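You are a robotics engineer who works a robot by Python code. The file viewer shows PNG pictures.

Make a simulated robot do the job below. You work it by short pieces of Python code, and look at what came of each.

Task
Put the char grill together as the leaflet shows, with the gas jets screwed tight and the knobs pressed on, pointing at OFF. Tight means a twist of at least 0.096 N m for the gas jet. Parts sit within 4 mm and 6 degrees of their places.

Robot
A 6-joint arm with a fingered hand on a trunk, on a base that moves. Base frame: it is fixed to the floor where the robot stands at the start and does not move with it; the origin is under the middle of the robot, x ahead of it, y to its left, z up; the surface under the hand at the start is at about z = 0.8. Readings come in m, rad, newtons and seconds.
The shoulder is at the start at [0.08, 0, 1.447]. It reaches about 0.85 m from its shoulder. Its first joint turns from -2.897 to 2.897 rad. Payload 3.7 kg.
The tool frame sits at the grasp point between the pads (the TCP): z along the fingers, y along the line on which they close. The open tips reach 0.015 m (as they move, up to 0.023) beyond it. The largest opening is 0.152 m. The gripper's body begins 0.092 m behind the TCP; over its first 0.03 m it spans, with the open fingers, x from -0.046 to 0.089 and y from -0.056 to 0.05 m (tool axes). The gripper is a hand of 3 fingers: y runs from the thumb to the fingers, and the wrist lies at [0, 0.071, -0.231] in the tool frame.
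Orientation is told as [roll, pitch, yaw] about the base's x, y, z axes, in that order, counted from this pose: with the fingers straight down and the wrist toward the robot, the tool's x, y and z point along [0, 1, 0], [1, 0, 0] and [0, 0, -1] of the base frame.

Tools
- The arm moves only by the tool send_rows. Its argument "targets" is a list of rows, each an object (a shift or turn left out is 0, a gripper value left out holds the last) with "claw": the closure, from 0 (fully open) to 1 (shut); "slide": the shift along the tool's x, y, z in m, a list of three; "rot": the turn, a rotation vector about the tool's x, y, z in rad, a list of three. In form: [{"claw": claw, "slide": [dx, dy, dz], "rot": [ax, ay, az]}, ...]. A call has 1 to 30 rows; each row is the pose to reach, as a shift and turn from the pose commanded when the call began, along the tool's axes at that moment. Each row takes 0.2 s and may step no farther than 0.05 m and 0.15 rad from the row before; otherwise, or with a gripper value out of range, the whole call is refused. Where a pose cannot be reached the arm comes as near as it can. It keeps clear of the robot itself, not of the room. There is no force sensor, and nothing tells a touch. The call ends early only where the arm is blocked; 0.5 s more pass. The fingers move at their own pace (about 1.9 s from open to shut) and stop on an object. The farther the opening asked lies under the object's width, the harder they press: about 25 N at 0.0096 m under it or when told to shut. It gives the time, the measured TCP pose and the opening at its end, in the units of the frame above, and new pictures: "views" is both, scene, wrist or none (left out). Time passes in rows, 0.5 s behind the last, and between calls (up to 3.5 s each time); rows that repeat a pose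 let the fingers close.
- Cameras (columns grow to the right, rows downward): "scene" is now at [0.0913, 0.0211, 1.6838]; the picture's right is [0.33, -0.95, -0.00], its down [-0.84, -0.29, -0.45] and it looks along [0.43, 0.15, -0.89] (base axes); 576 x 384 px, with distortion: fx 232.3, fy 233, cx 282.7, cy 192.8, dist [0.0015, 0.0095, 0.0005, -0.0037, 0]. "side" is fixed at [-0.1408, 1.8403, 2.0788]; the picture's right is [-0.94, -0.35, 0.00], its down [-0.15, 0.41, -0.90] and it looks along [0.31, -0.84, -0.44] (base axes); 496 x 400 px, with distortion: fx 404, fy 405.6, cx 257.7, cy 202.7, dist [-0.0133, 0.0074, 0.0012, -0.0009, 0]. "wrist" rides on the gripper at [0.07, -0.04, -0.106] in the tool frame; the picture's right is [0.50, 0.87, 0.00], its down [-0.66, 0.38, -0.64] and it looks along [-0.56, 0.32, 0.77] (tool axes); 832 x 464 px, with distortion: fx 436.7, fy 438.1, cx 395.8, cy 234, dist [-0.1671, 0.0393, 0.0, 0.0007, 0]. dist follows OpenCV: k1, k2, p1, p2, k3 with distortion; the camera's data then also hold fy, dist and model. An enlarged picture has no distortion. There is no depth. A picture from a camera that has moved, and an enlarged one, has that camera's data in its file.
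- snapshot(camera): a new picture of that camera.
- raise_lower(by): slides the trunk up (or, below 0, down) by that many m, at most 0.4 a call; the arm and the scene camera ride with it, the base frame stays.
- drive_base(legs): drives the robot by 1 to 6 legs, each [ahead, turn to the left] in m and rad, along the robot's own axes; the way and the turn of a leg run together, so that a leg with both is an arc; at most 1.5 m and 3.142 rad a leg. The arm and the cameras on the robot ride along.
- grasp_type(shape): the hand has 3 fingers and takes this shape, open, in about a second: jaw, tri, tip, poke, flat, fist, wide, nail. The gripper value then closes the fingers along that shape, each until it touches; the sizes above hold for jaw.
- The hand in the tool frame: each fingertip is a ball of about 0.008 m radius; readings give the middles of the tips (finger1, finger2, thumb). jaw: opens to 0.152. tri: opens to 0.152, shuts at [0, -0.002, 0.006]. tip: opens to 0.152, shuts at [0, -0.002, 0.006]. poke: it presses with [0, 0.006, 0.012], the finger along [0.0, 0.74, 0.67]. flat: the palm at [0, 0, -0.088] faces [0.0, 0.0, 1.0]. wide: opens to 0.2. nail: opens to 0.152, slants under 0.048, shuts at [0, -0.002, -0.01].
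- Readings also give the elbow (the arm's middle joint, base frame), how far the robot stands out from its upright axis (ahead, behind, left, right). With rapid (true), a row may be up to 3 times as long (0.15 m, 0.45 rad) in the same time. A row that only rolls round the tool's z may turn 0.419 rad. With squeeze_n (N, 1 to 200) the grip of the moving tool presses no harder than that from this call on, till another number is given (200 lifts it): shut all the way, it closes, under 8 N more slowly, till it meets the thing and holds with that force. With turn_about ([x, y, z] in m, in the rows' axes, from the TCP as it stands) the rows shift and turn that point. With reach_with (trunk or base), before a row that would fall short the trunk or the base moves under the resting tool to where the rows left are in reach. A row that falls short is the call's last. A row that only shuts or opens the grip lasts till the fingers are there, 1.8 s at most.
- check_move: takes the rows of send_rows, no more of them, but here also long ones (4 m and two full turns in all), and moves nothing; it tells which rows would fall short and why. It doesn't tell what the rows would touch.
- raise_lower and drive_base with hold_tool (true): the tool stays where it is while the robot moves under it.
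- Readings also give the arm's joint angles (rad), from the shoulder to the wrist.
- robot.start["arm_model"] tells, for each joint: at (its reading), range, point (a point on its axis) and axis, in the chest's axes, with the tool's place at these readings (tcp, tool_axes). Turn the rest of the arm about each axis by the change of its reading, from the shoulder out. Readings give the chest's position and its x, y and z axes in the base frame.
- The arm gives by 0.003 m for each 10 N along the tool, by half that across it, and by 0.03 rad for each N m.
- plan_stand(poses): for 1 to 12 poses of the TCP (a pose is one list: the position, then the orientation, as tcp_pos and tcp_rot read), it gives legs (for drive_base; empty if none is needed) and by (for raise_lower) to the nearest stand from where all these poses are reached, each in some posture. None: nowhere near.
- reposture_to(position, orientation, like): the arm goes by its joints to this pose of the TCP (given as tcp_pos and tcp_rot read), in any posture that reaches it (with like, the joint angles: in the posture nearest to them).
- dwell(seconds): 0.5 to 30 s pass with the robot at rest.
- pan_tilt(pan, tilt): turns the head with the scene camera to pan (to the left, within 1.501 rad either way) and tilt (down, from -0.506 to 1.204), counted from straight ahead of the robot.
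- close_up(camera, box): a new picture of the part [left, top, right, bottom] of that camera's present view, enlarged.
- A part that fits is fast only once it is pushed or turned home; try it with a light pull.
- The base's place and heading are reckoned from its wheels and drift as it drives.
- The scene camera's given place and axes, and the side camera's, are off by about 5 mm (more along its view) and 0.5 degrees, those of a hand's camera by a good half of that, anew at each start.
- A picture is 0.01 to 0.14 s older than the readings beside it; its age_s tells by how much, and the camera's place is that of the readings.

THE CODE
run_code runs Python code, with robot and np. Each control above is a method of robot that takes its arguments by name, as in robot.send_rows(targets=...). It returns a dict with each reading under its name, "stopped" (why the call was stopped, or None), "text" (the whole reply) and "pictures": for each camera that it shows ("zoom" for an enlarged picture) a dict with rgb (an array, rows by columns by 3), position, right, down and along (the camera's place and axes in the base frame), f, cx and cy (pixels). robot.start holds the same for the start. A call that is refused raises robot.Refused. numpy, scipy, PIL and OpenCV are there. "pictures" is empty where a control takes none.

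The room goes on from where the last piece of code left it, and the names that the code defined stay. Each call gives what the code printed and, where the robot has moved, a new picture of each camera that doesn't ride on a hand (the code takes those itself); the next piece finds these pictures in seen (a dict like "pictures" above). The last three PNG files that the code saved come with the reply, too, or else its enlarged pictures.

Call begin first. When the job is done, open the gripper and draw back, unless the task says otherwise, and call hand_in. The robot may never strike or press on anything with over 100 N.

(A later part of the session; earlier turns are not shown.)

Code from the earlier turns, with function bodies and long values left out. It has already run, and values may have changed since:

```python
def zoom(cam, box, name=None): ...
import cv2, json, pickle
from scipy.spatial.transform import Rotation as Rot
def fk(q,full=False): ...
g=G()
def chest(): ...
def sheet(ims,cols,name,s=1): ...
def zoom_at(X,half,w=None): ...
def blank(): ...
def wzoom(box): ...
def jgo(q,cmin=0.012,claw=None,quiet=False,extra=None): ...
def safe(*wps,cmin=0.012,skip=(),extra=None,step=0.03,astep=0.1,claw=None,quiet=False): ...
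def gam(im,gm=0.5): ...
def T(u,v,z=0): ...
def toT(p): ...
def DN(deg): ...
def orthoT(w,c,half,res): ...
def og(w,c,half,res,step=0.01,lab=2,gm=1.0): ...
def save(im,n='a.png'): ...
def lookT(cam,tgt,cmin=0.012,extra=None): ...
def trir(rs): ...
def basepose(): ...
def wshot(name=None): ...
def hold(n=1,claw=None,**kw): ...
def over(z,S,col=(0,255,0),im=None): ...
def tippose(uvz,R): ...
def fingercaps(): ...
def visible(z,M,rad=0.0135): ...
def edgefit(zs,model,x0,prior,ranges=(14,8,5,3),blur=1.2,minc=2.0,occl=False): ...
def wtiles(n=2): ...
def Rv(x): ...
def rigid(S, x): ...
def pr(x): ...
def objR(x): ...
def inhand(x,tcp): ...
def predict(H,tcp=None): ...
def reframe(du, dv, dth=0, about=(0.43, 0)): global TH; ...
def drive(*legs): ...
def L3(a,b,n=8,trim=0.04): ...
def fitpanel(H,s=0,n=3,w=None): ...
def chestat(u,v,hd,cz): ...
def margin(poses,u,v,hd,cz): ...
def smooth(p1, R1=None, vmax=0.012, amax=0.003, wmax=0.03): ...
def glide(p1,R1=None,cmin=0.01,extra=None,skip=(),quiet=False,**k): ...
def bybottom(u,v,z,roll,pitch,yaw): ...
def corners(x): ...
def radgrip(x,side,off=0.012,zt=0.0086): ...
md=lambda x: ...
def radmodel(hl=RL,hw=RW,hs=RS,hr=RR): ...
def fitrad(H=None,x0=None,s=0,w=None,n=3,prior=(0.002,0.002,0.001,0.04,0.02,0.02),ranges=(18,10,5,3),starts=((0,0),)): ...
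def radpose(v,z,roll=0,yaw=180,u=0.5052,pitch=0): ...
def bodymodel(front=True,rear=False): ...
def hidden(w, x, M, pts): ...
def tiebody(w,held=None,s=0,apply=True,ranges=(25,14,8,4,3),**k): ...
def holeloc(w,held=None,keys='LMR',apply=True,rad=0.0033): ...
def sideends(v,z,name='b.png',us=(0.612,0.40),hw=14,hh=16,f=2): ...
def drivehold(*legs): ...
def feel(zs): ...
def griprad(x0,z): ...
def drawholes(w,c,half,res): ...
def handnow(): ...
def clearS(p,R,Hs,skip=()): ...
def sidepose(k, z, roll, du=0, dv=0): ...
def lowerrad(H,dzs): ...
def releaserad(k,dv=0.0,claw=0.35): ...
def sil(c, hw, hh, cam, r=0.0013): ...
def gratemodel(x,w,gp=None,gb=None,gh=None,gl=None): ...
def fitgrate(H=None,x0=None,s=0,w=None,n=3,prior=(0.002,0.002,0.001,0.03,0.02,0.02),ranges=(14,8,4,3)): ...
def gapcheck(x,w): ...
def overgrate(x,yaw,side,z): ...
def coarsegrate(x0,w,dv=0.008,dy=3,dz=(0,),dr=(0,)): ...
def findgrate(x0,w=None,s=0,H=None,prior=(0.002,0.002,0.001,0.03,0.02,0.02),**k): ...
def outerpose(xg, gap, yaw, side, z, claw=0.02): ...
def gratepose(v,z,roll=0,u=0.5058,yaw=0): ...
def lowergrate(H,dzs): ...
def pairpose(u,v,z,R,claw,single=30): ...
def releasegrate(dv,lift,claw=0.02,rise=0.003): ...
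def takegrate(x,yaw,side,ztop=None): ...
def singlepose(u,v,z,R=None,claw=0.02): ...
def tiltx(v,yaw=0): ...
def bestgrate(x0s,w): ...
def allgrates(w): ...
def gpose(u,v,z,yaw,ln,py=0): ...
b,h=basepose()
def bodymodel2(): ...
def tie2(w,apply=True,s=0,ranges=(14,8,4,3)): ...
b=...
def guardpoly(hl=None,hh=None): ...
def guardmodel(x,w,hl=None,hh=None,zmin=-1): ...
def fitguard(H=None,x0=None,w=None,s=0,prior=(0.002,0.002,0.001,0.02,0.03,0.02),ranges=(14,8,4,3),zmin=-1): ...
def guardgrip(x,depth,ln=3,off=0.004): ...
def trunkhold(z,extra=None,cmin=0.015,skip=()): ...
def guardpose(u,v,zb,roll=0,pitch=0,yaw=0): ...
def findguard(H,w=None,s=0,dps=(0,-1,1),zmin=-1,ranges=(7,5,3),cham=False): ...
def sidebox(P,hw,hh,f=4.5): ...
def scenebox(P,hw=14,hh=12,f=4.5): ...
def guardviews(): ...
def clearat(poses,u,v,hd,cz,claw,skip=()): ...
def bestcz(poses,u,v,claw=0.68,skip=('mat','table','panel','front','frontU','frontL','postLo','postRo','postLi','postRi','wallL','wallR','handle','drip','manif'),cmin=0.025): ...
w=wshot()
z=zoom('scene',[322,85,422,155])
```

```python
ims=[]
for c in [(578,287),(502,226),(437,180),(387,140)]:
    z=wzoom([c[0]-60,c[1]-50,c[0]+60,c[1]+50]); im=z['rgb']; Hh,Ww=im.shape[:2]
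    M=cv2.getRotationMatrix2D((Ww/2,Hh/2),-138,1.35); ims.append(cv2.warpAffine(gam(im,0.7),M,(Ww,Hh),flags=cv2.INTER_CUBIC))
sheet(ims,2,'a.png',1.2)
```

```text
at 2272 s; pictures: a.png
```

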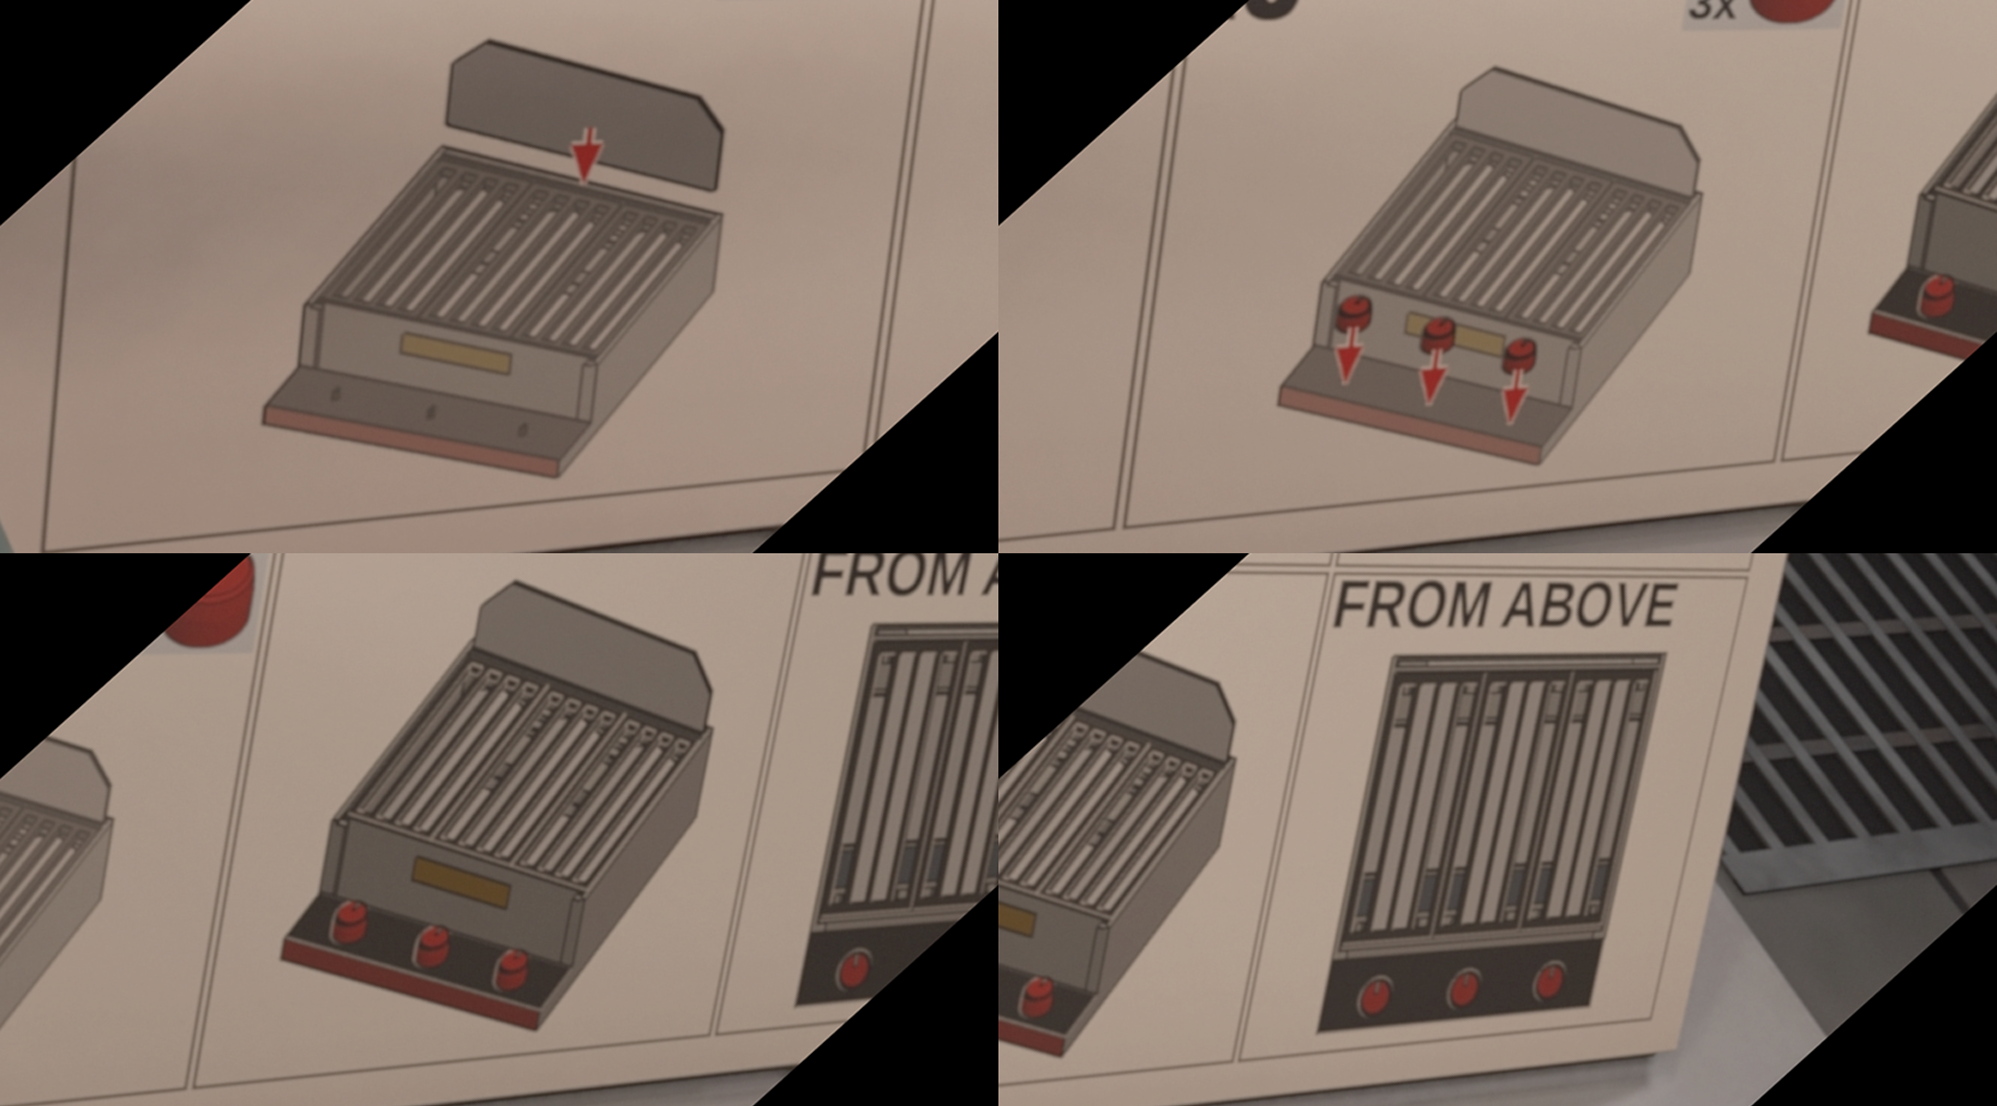

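```python
hold(3,0.6)
jgo([0,0.0,0,2.25,0,-1.5,-2.3],cmin=0.03)
print(g.r['elbow'])
b,h=basepose(); drive([0,np.radians(88-h)])
b,h=basepose(); drive([(0.28-b[1])/np.sin(np.radians(h)),0])
b,h=basepose(); drive([0,np.radians(-h)])
print(basepose())
w=wshot(); save(gam(w['rgb'],0.7),'a.png')
```

```text
Traceback (most recent call last):
  File "code326", line 2, in <module>
    jgo([0,0.0,0,2.25,0,-1.5,-2.3],cmin=0.03)
    ~~~^^^^^^^^^^^^^^^^^^^^^^^^^^^^^^^^^^^^^^
  File "code35", line 49, in jgo
    if cl[0]<cmin: raise RuntimeError('close %s'%(cl,))
                   ^^^^^^^^^^^^^^^^^^^^^^^^^^^^^^^^^^^^
RuntimeError: close (0.0219, 'guardS', (13, 11))
at 2275 s; pictures: scene, side
```

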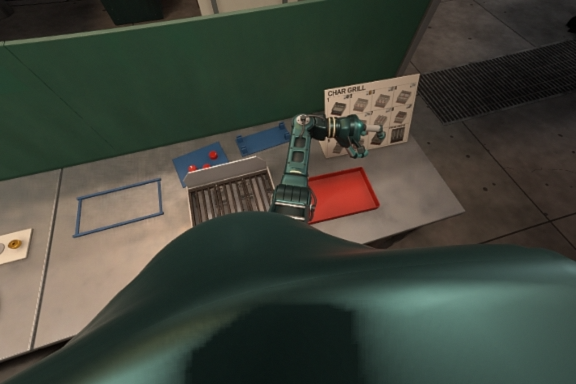

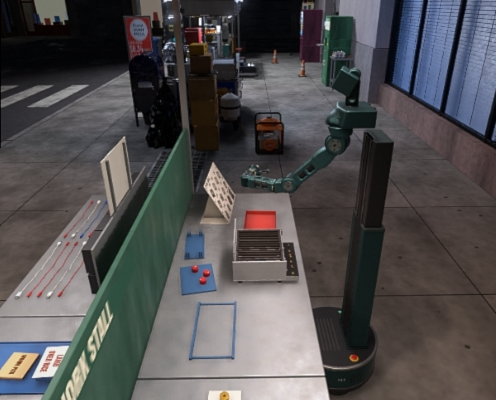

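```python
q=np.array(g.r['joint angles']); print(q)
qt=np.array([0,0.2,0,2.2,0,-1.5,-2.3]); c,C=chest(); print(toT(c+C@fk(qt)[0]))
q1=q.copy(); q1[1]=0.2; q1[3]=2.2
q2=qt.copy(); q2[0]=q[0]
jgo(q1,cmin=0.05); jgo(q2,cmin=0.05); jgo(qt,cmin=0.04)
print(g.r['elbow'])
b,h=basepose(); drive([0,np.radians(88-h)])
b,h=basepose(); drive([(0.28-b[1])/np.sin(np.radians(h)),0])
b,h=basepose(); drive([0,np.radians(-h)])
print(basepose())
w=wshot(); save(gam(w['rgb'],0.7),'a.png')
```

```text
[ 0.456  0.63   0.     0.958 -1.607 -1.421 -1.316]
[0.5658 0.0251 1.1274]
at T [ 0.4005 -0.4202  1.3001] yaw 19.9 d [0.4 2.6 0.2] da [ 0.  1. -6.] w 0.0617 cz 1.4725
at T [ 0.5555 -0.176   1.1278] yaw 119.9 d [ 0.6 -0.1  0.3] da [-1. -1. -2.] w 0.0617 cz 1.4725
at T [0.5685 0.0258 1.1284] yaw 146.0 d [2.6 0.6 1.1] da [-3. -3. -3.] w 0.0617 cz 1.4725
[0.2564, -0.0207, 1.147]
base (array([ 0.0474, -0.0559]), np.float64(89.03964528825836)) stopped None tcp [-0.0144  0.4732  1.1268]
base (array([0.0526, 0.288 ]), np.float64(88.8677579497191)) stopped None tcp [-0.0034  0.8147  1.1278]
base (array([0.0555, 0.2863]), np.float64(-0.28447497263699395)) stopped None tcp [0.5798 0.3541 1.127 ]
(array([0.0555, 0.2863]), np.float64(-0.28447497263699395))
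at 2297 s; pictures: scene, side, a.png
```

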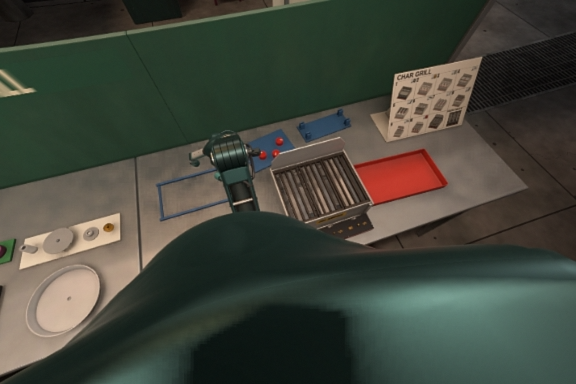

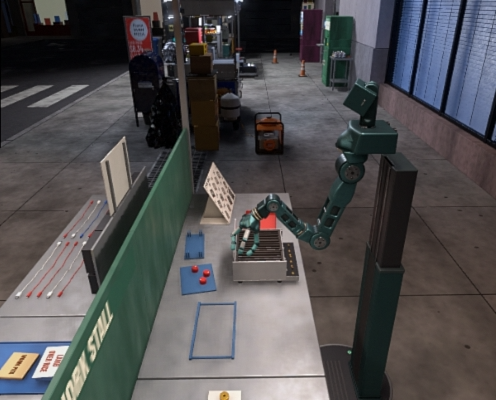

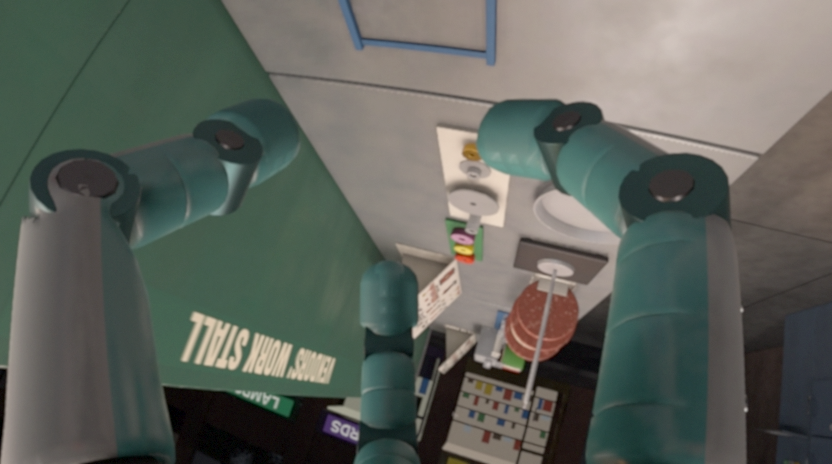

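```python
hold(3,0.1)
lookT((0.38,0.17,1.20),(0.48,0.0,0.93),cmin=0.04)
w=wtiles(3)
save(og(w,(0.5,0.0,0.937),0.19,0.00025,gm=0.7),'b.png')
```

```text
at T [0.4161 0.0981 1.0936] yaw 134.1 d [-0.7  1.  -0.7] da [-0.  2.  1.] w 0.136 cz 1.4716
at 2305 s; pictures: scene, side, b.png
```

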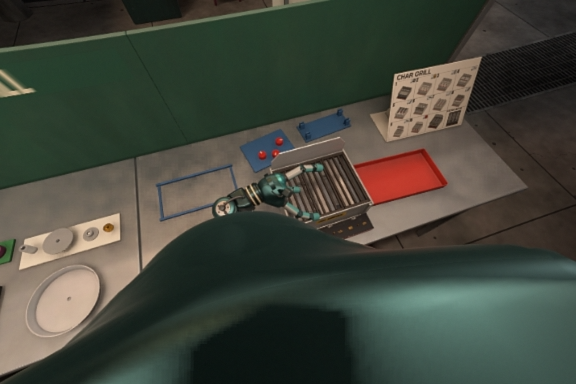

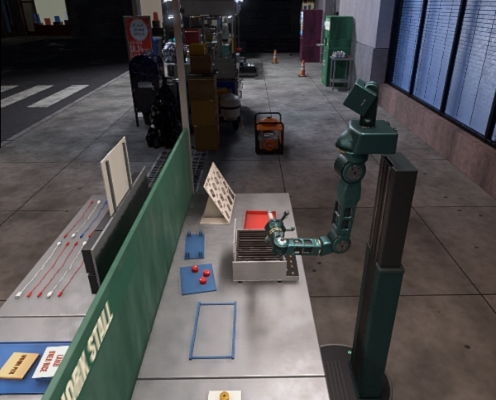

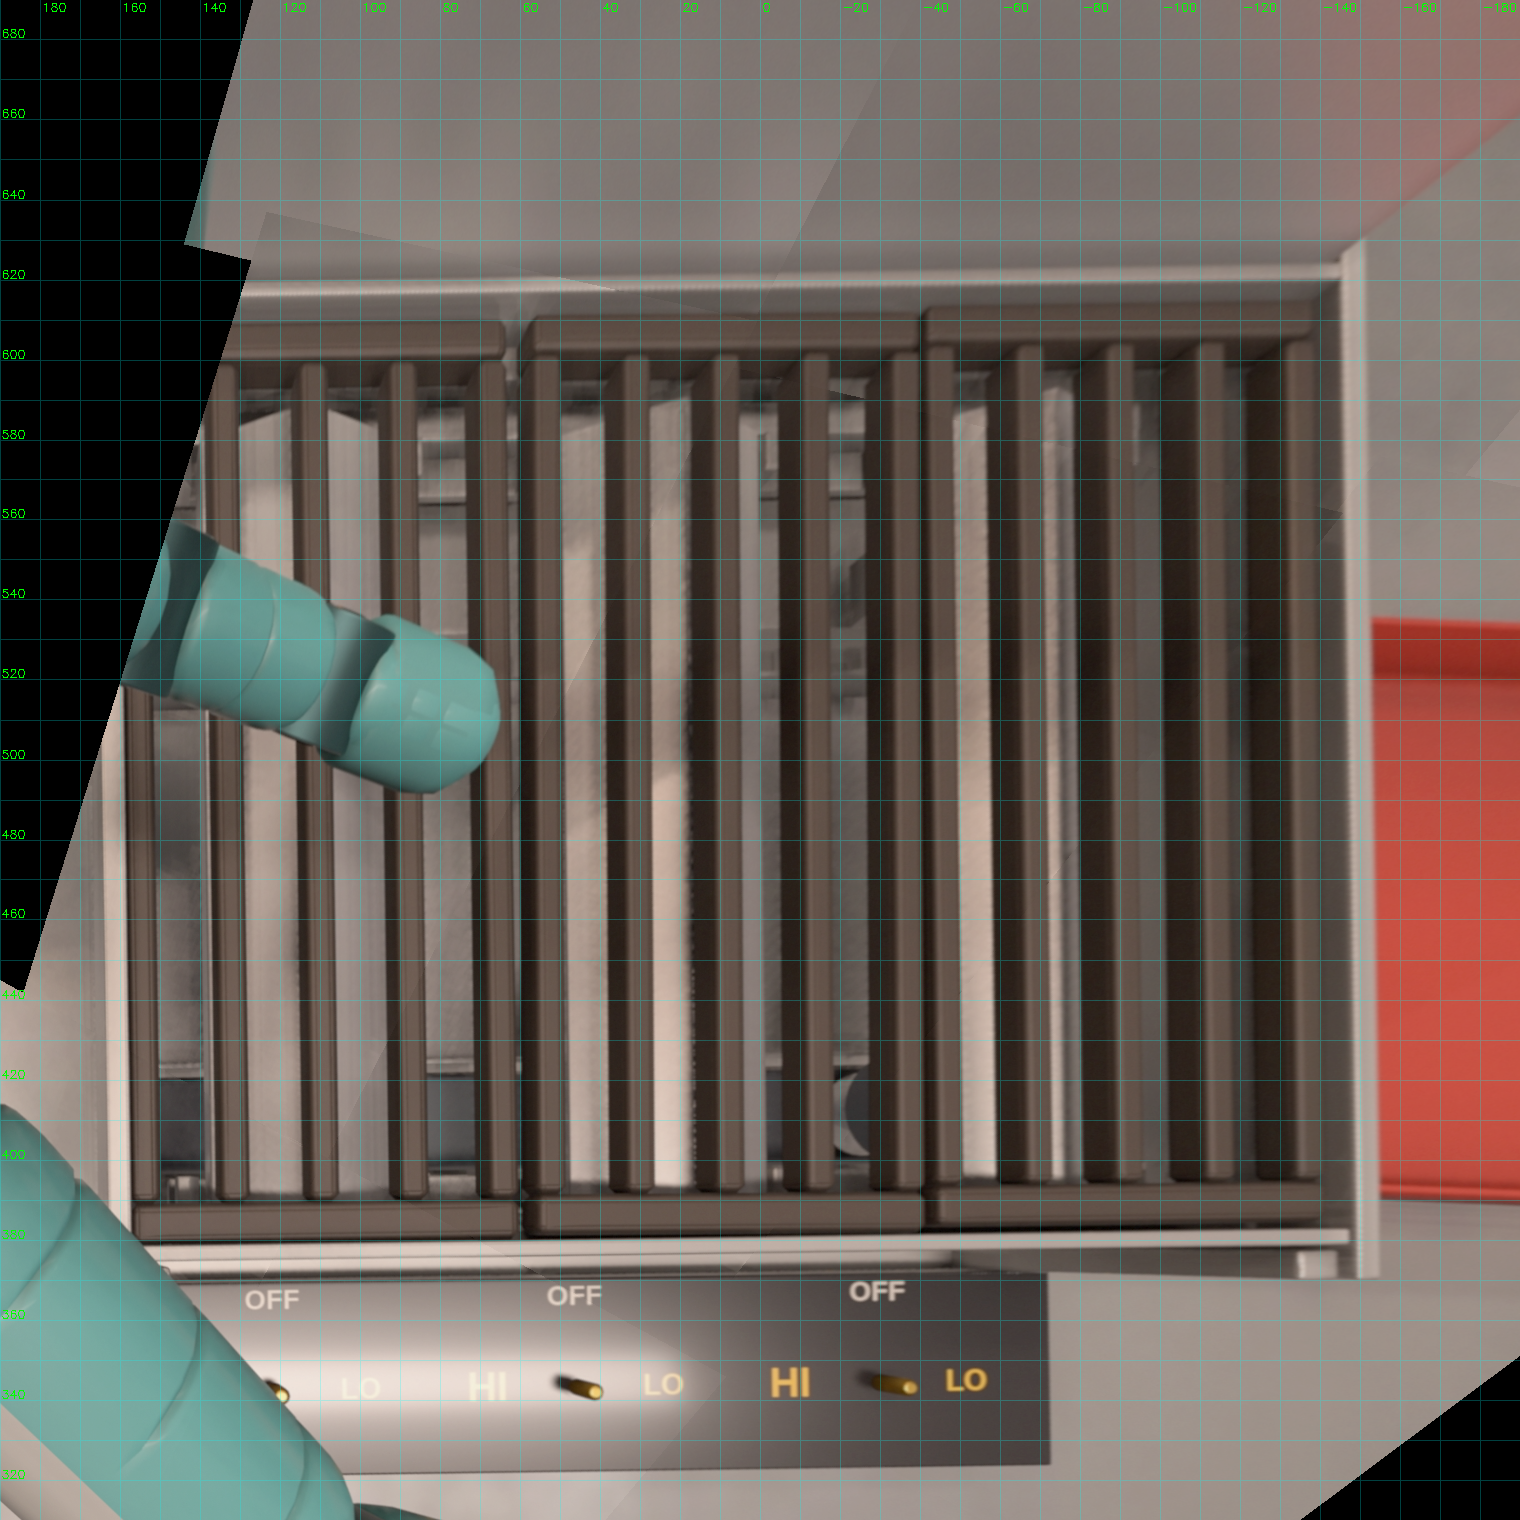

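```python
reframe(-0.0058,0.0047,0.88,about=(0.385,0))
def bodymodel2():
    S=[]
    for s in (1,-1):
        S+=L3([0.378,s*0.1530,0.9370],[0.622,s*0.1530,0.9370],24)+L3([0.378,s*0.1582,0.9370],[0.622,s*0.1582,0.9370],24)
    S+=L3([0.3834,0.14,0.9366],[0.3834,-0.14,0.9366],28)+L3([0.3868,0.14,0.9366],[0.3868,-0.14,0.9366],28)
    S+=L3([0.625,0.15,0.9370],[0.625,-0.15,0.9370],28)
    return [(a-[0.5,0,0.9],b-[0.5,0,0.9]) for a,b in S]
w=wtiles(3); tie2(w,ranges=(8,5,3)); print(basepose())
jgo([0,0.2,0,2.2,0,-1.5,-2.3],cmin=0.04)
b,h=basepose(); drive([0.205-b[0],0])
lookT((0.70,0.26,1.08),(0.80,0.10,0.83),cmin=0.03)
w=wtiles(3); wK=w
save(og(w,(0.80,0.10,0.834),0.09,0.00012,gm=0.7),'b.png'); save(gam(w['rgb'],0.7),'a.png')
```

```text
body [499.4  -0.9 899.5] mm, [-0.26  0.27 -0.12] deg (0.52, 163) sd [0.1 0.1 0.2 1.  1.4 0.6]
(array([0.0657, 0.2866]), np.float64(-1.0467322172708808))
at T [0.5855 0.3459 1.1292] yaw 144.1 d [ 0.8 -0.5  2.7] da [-3. -4. -1.] w 0.136 cz 1.4716
base (array([0.2024, 0.285 ]), np.float64(-0.9321406582447033)) stopped None tcp [0.7261 0.3428 1.1249]
Traceback (most recent call last):
  File "code329", line 12, in <module>
    lookT((0.70,0.26,1.08),(0.80,0.10,0.83),cmin=0.03)
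    ~~~~~^^^^^^^^^^^^^^^^^^^^^^^^^^^^^^^^^^^^^^^^^^^^^
  File "code41", line 20, in lookT
    raise RuntimeError('no look pose %s'%err)
RuntimeError: no look pose [(0.0176, 'guardS', (40, 16)), (0.018, 'guard', (39, 0)), (0.0202, 'guard', (39, 0)), (0.0188, 'guardS', (40, 16)), (0.0233, 'guardS', (40, 15)), (-0.0039, 'guardS', (19, 7)), (0.0022, 'guard', (20, 7)), (-0.0058, 'guardS', (19, 5)), (0.0251, 'wallL', (40, 14)), (0.0099, 'guard', (17, 7)), 'self', (0.0295, 'guard', (15, 7)), 'self']
at 2312 s; pictures: scene, side, 5451_zoom.png, 5452_zoom.png, 5453_zoom.png
```

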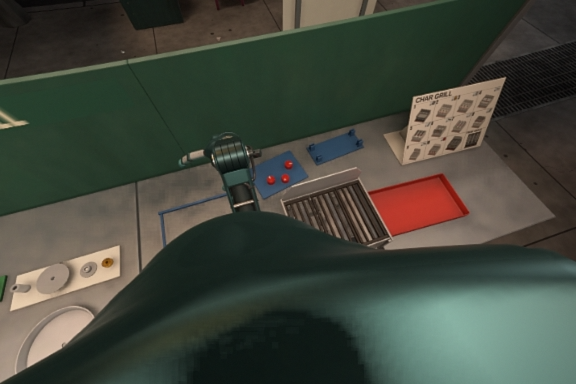

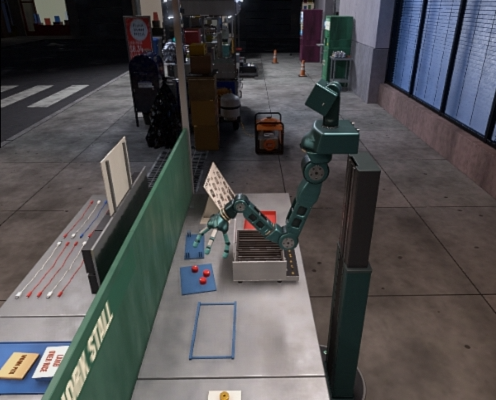

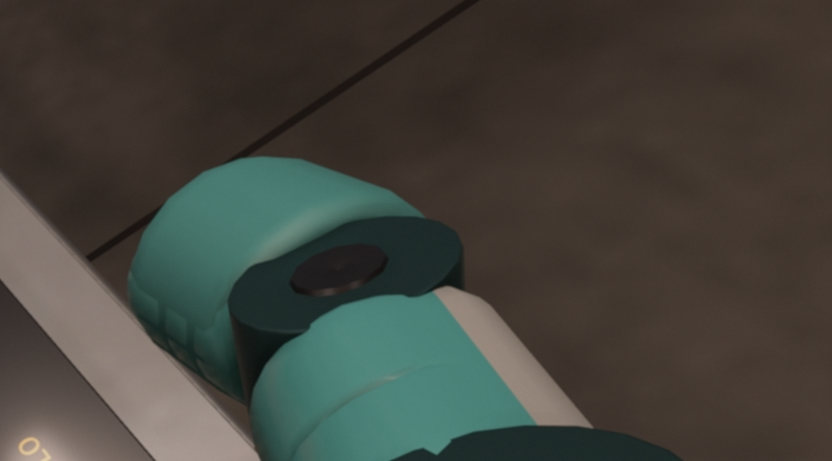

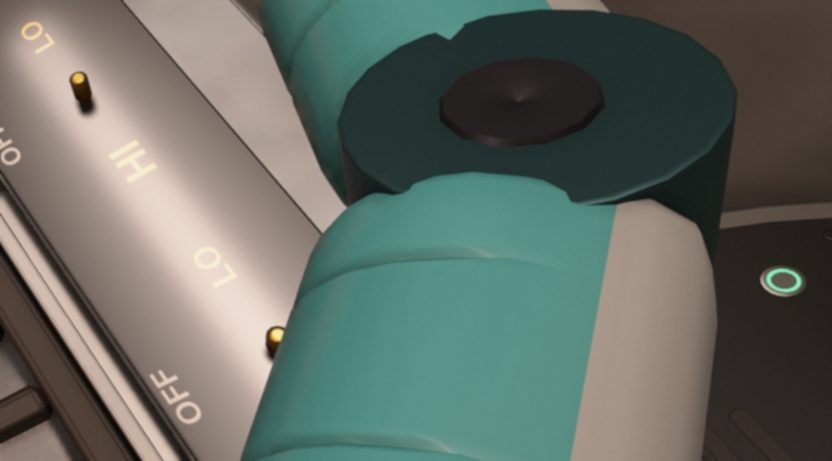

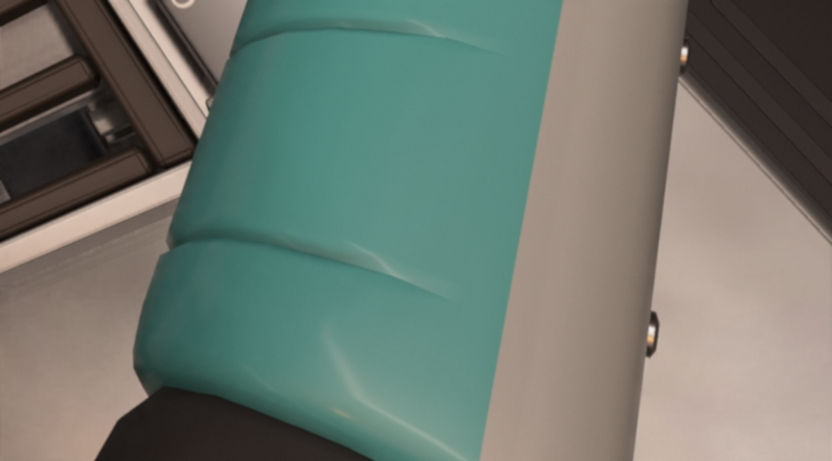

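```python
hold(3,0.5)
safe((T(0.78,0.24,1.0),DN(137)),cmin=0.03,quiet=True)
trunkhold(1.38)
safe(tippose((0.79,0.16,0.90),DN(137)),cmin=0.03)
w=wtiles(3); wK=w
save(og(w,(0.792,0.154,0.834),0.04,0.00006,step=0.005,gm=0.7),'b.png'); save(gam(w['rgb'],0.7),'a.png')
```

```text
chest 1.3831 tcp [0.7783 0.2415 1.0024] stopped None
at T [0.7907 0.1611 0.9059] yaw 136.9 d [ 0.7  1.1 -0.1] da [ 3.  3. -1.] w 0.0761 cz 1.3831
at 2319 s; pictures: scene, side, b.png, a.png
```

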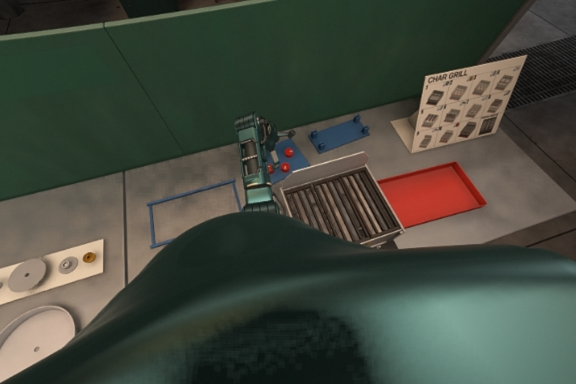

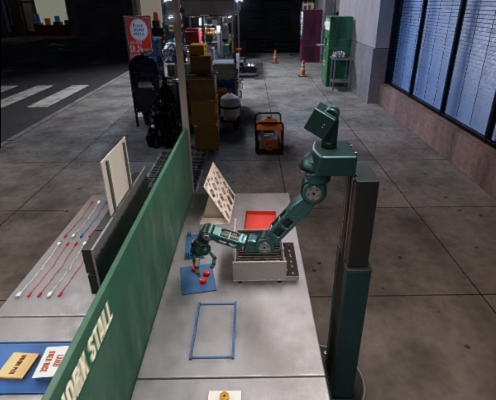

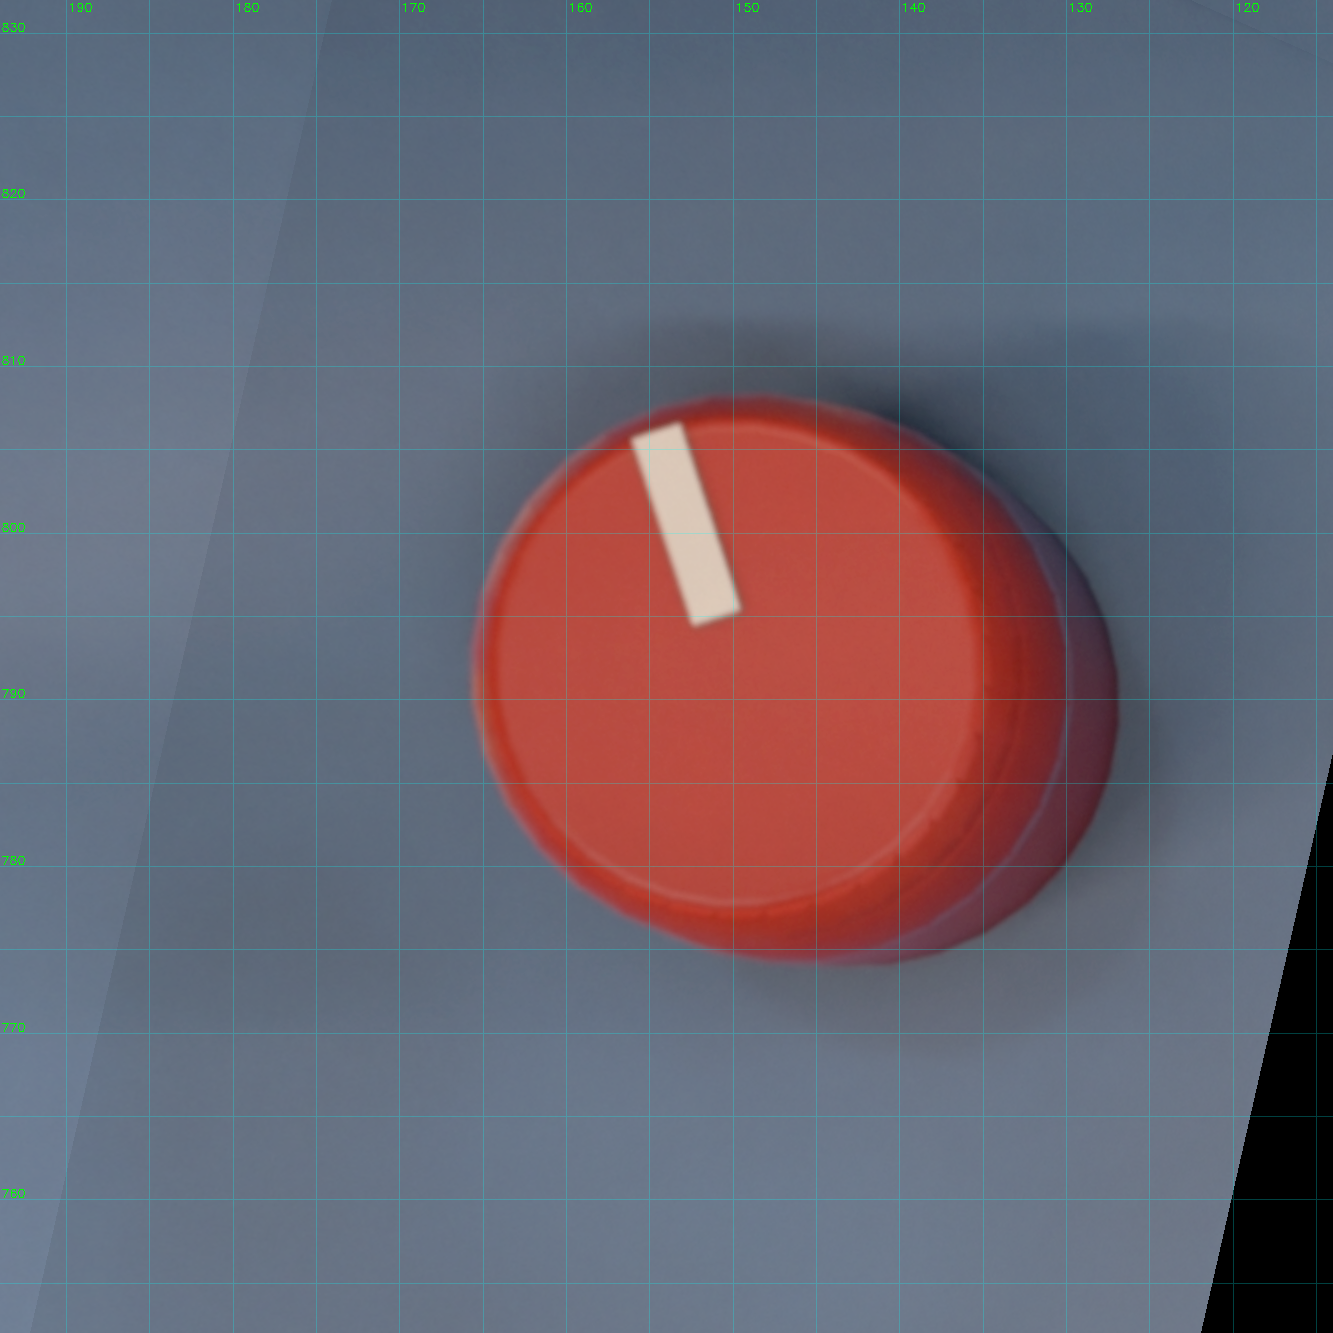

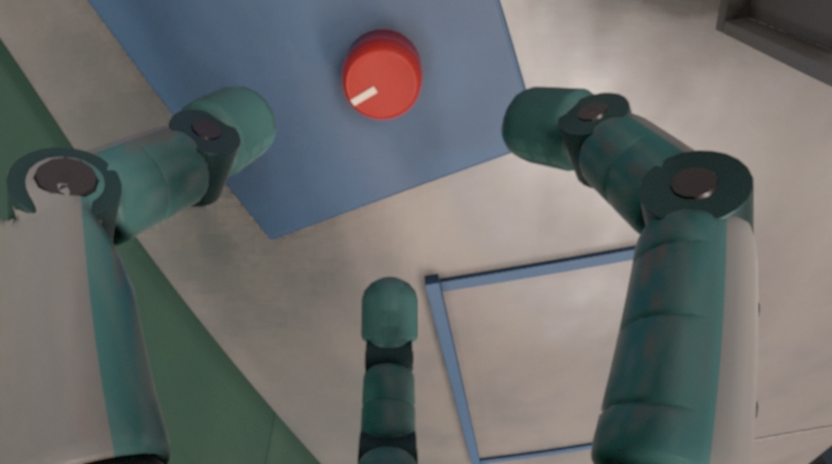

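```python
def knobmark(w,c,half=0.025,res=0.0001):
    # white mark in a rectified picture on the plane z=c[2]
    im=orthoT(w,c,half,res).astype('f4'); R_,G_,B_=im[...,0],im[...,1],im[...,2]
    red=((R_>1.7*G_)&(R_>1.7*B_)&(R_>40)).astype('u1'); n,lab,st,ce=cv2.connectedComponentsWithStats(red)
    if n<2: return None
    k=1+st[1:,4].argmax(); hull=cv2.convexHull(cv2.findNonZero((lab==k).astype('u1'))); hm=cv2.fillConvexPoly(np.zeros_like(red),hull,1)
    gs=cv2.GaussianBlur(G_,(0,0),1.0); lo=np.median(gs[lab==k]); inn=cv2.erode(hm,np.ones((7,7),'u1'))>0; hi=np.percentile(gs[inn],99)
    m=((gs>(lo+hi)/2)&(hm>0)&(R_>0.95*G_)).astype('u1'); n,lab,st,ce=cv2.connectedComponentsWithStats(m); k=1+st[1:,4].argmax()
    yy,xx=np.nonzero(lab==k); Hh=im.shape[0]; P=np.c_[c[0]+((Hh-1)/2-yy)*res,c[1]+((Hh-1)/2-xx)*res]; mu=P.mean(0); ev,V=np.linalg.eigh(np.cov((P-mu).T)); d=V[:,1]
    yy,xx=np.nonzero(hm); hc=np.array([c[0]+((Hh-1)/2-yy.mean())*res,c[1]+((Hh-1)/2-xx.mean())*res])
    cam=toT(w['position']); hc=hc+(np.array(c[:2])-cam[:2])/(cam[2]-c[2])*0.010
    if d@(mu-hc)<0: d=-d
    return mu,np.degrees(np.arctan2(d[1],d[0])),np.sqrt(12*ev[::-1])
m1=knobmark(wK,(0.792,0.150,0.834)); print(m1)
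safe(tippose((0.792,0.125,0.86),DN(137)),cmin=0.012,step=0.01,skip=())
w=wtiles(3); wK2=w; m2=knobmark(w,(0.792,0.150,0.834)); print(m2)
rs=[]
for ww,m in ((wK,m1),(wK2,m2)):
    o=toT(ww['position']); v=np.r_[m[0],0.834]-o; rs.append((o,v/np.linalg.norm(v)))
print(trir(rs))
z=zoom_at(T(0.792,0.150,0.825),0.028,w); save(cv2.resize(gam(z['rgb'],0.6),None,fx=2,fy=2,interpolation=cv2.INTER_CUBIC),'a.png')
save(sidebox((0.80,0.11,0.82),20,14),'b.png')
```

```text
(array([0.8005, 0.1528]), np.float64(18.124337486372827), array([0.0118, 0.0031]))
at T [0.7928 0.1242 0.867 ] yaw 136.9 d [ 0.8 -0.8  1. ] da [ 1.  1. -1.] w 0.0761 cz 1.3831
(array([0.8013, 0.1529]), np.float64(18.411641259862208), array([0.0117, 0.0031]))
(array([0.8008, 0.1526, 0.8344]), np.float64(0.00040526145321783313))
at 2321 s; pictures: scene, side, a.png, b.png
```

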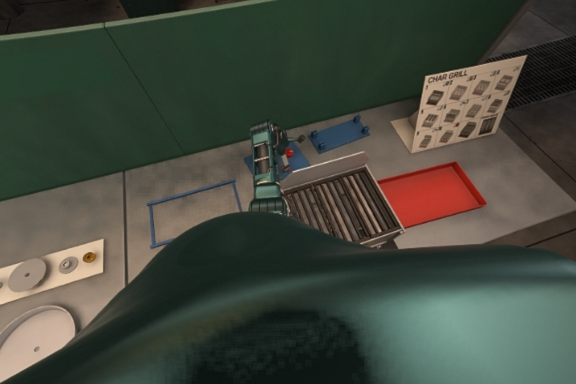

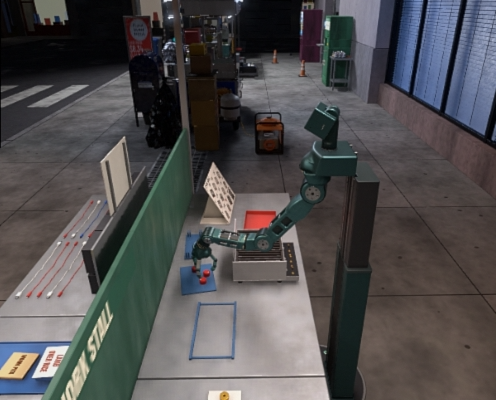

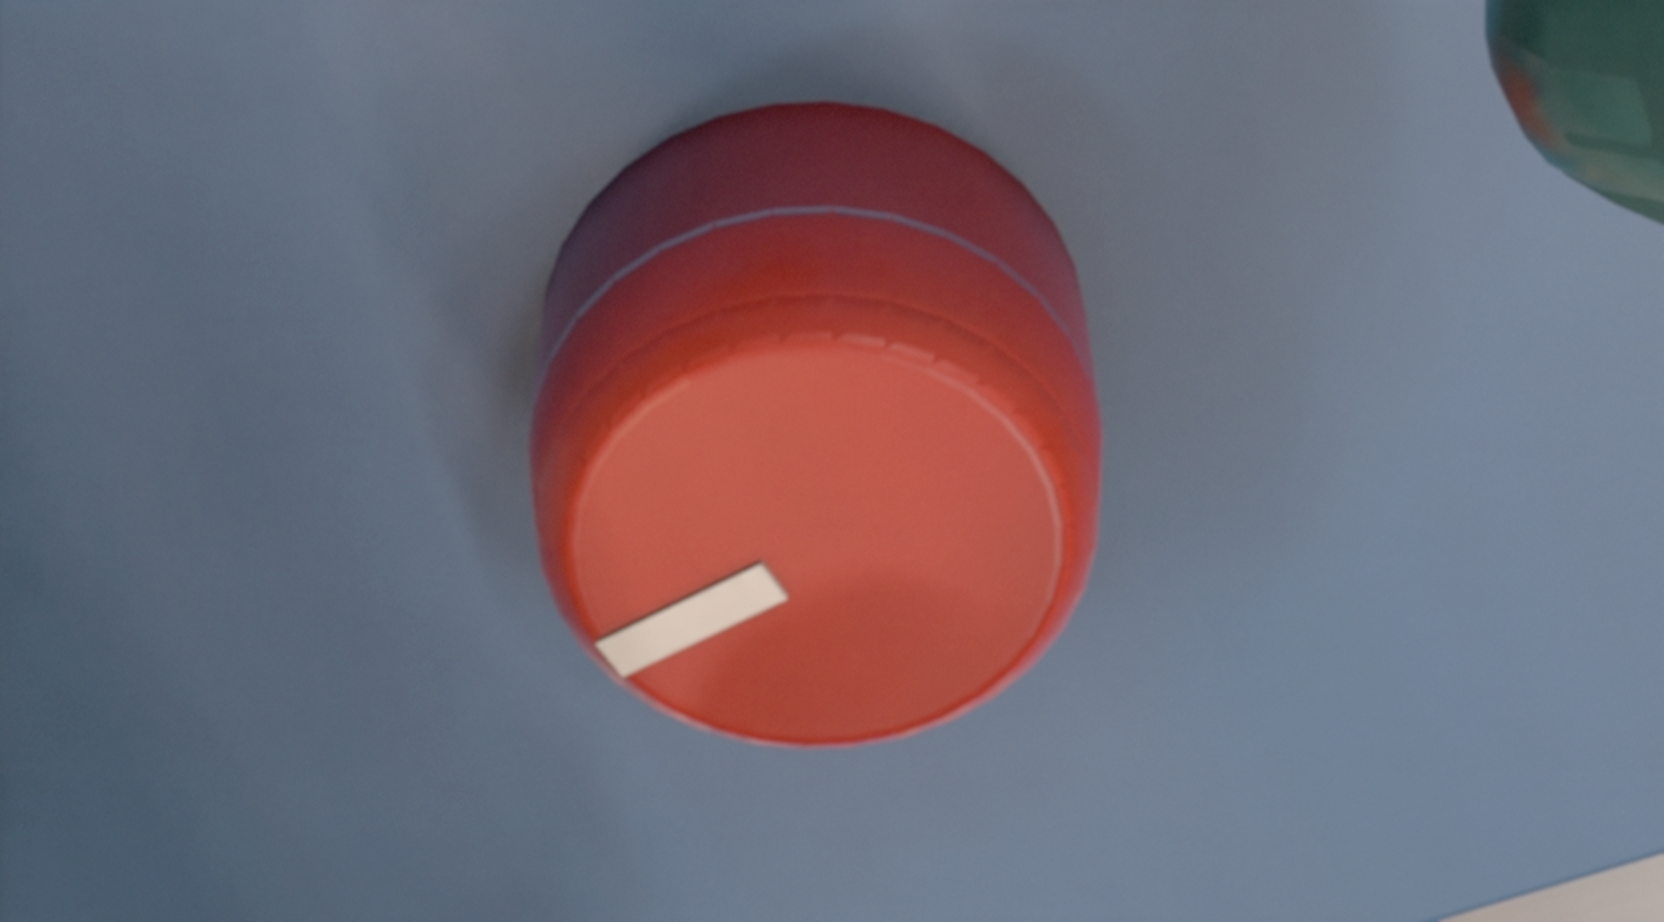

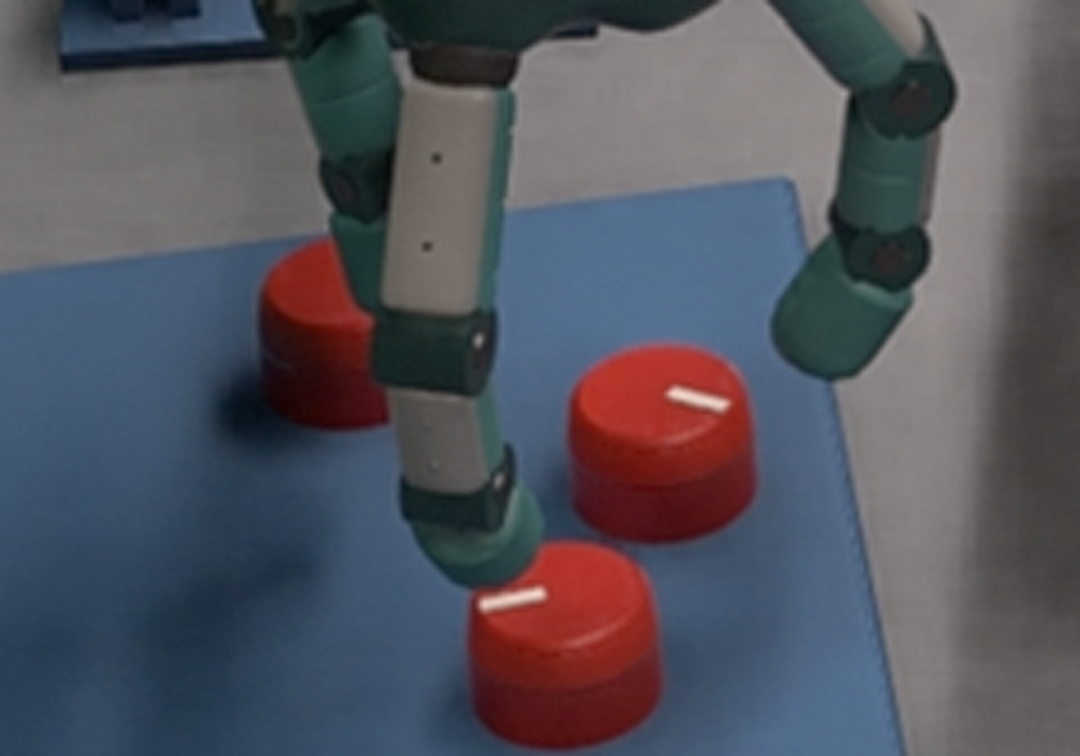

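```python
KP=dict(r1=0.0148,r2=0.0178,zm=-0.0125,h=0.025)
def knobmodel(x,w,r1=None,r2=None,zm=None,h=None,mark=True):
    # origin: middle of the top face; x toward the mark
    r1=KP['r1'] if r1 is None else r1; r2=KP['r2'] if r2 is None else r2; zm=KP['zm'] if zm is None else zm; h=KP['h'] if h is None else h
    cam=objR(x).T@(w['position']-T(*x[:3])); a0=np.arctan2(cam[1],cam[0]); S=[]
    def arc_(r,z,a,b,n):
        t=a0+np.radians(np.linspace(a,b,n+1)); P=np.c_[r*np.cos(t),r*np.sin(t),np.full(n+1,z)]; return [(P[i],P[i+1]) for i in range(n)]
    S+=arc_(r2,-h,-78,78,20)+arc_(r2,zm,-60,60,14)+arc_(r1+0.0003,-0.0003,150,210,8)
    da=np.arccos(r2/np.hypot(cam[0],cam[1]))
    for s in (1,-1): t=a0+s*da; S+=L3([r2*np.cos(t),r2*np.sin(t),zm-0.001],[r2*np.cos(t),r2*np.sin(t),-h+0.001],4,0)
    if mark:
        for s in (1,-1): S+=L3([0.0036,s*0.00155,0.0004],[0.0142,s*0.00155,0.0004],5,0)
        S+=L3([0.0031,-0.001,0.0004],[0.0031,0.001,0.0004],2,0)
    return S
xk=np.r_[0.7923,0.1498,0.834,0,0,np.radians(18.3)]
zs=[z,zoom_at(T(0.792,0.150,0.825),0.022,wK2)]
def md_(y):
    x=xk.copy(); x[:2]=y[:2]; x[5]=y[2]; return rigid(knobmodel(xk,wK2,y[3],y[4],y[5],y[6]),x)
y,q=edgefit(z,md_,[xk[0],xk[1],xk[5],0.0148,0.0178,-0.0125,0.025],[0.001,0.001,0.02,0.001,0.001,0.002,0.002],ranges=(12,8,5,3)); print(y,q,g.cov)
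save(cv2.resize(over(z,md_(y)),None,fx=2,fy=2),'a.png')
```

```text
[ 0.793   0.1498  0.3251  0.0146  0.0176 -0.0104  0.0229] (0.13, 62) [0.0001 0.0001 0.0128 0.0001 0.0001 0.0002 0.0003]
at 2321 s; pictures: a.png
```

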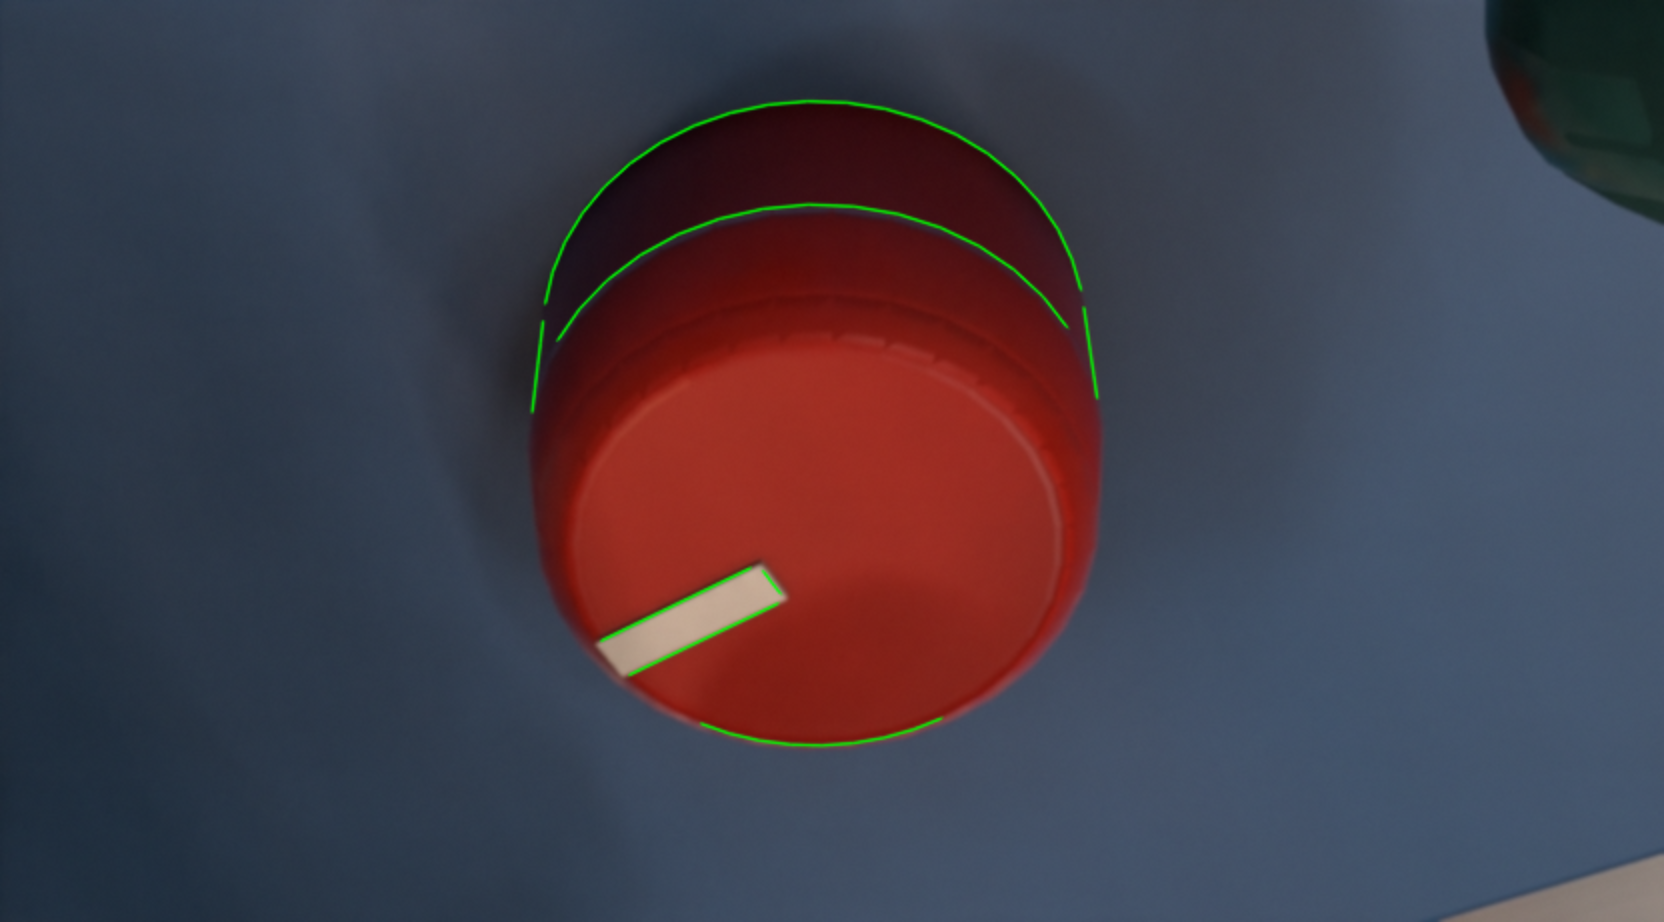

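```python
KP.update(r1=0.0146,r2=0.0176,zm=-0.0104,h=0.0229)
def kzoom(x,half=0.026):
    w=wtiles(1) if False else wshot(); z=zoom_at(T(x[0],x[1],x[2]-0.01),half,w); z['caps']=fingercaps(); z['tcp']=(g.cp.copy(),g.cR.copy()); return z
def fitknob(H=None,x0=None,prior=(0.001,0.001,0.0005,0.02,0.02,0.05),ranges=(16,10,5,3),s=0,name='a.png'):
    wshot(); tcp=(g.cp.copy(),g.cR.copy()); x0=predict(H,tcp) if x0 is None else np.array(x0,float)
    z=zoom_at(T(x0[0],x0[1],x0[2]-0.01),0.026,g.w); z['caps']=fingercaps(); z['tcp']=tcp
    S=knobmodel(x0,z); x,q=edgefit(z,lambda x:rigid(S,x),x0,prior,ranges=ranges,occl=True); H2=inhand(x,tcp); t=''
    if H is not None: t='change %s %s'%(((H2[0]-H[0])*1000).round(1),np.degrees(Rot.from_matrix(H[1].T@H2[1]).as_rotvec()).round(1))
    print('knob',pr(x),q,'in hand',(H2[0]*1000).round(1),t)
    if s: W=rigid(S,x); save(cv2.resize(over(z,W[visible(z,W.mean(1))]),None,fx=s,fy=s),name)
    return H2,x,z
def findknob(c,s=0,flat=True):
    w=wtiles(3); m=knobmark(w,c); a=np.radians(m[1]); x0=np.r_[m[0]-0.009*np.array([np.cos(a),np.sin(a)]),c[2],0,0,a]
    return fitknob(x0=x0,prior=(0.001,0.001,0.0005,0.002,0.002,0.02),s=s)[1]
blank()
```

```text
at 2321 s; pictures: a.png
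```

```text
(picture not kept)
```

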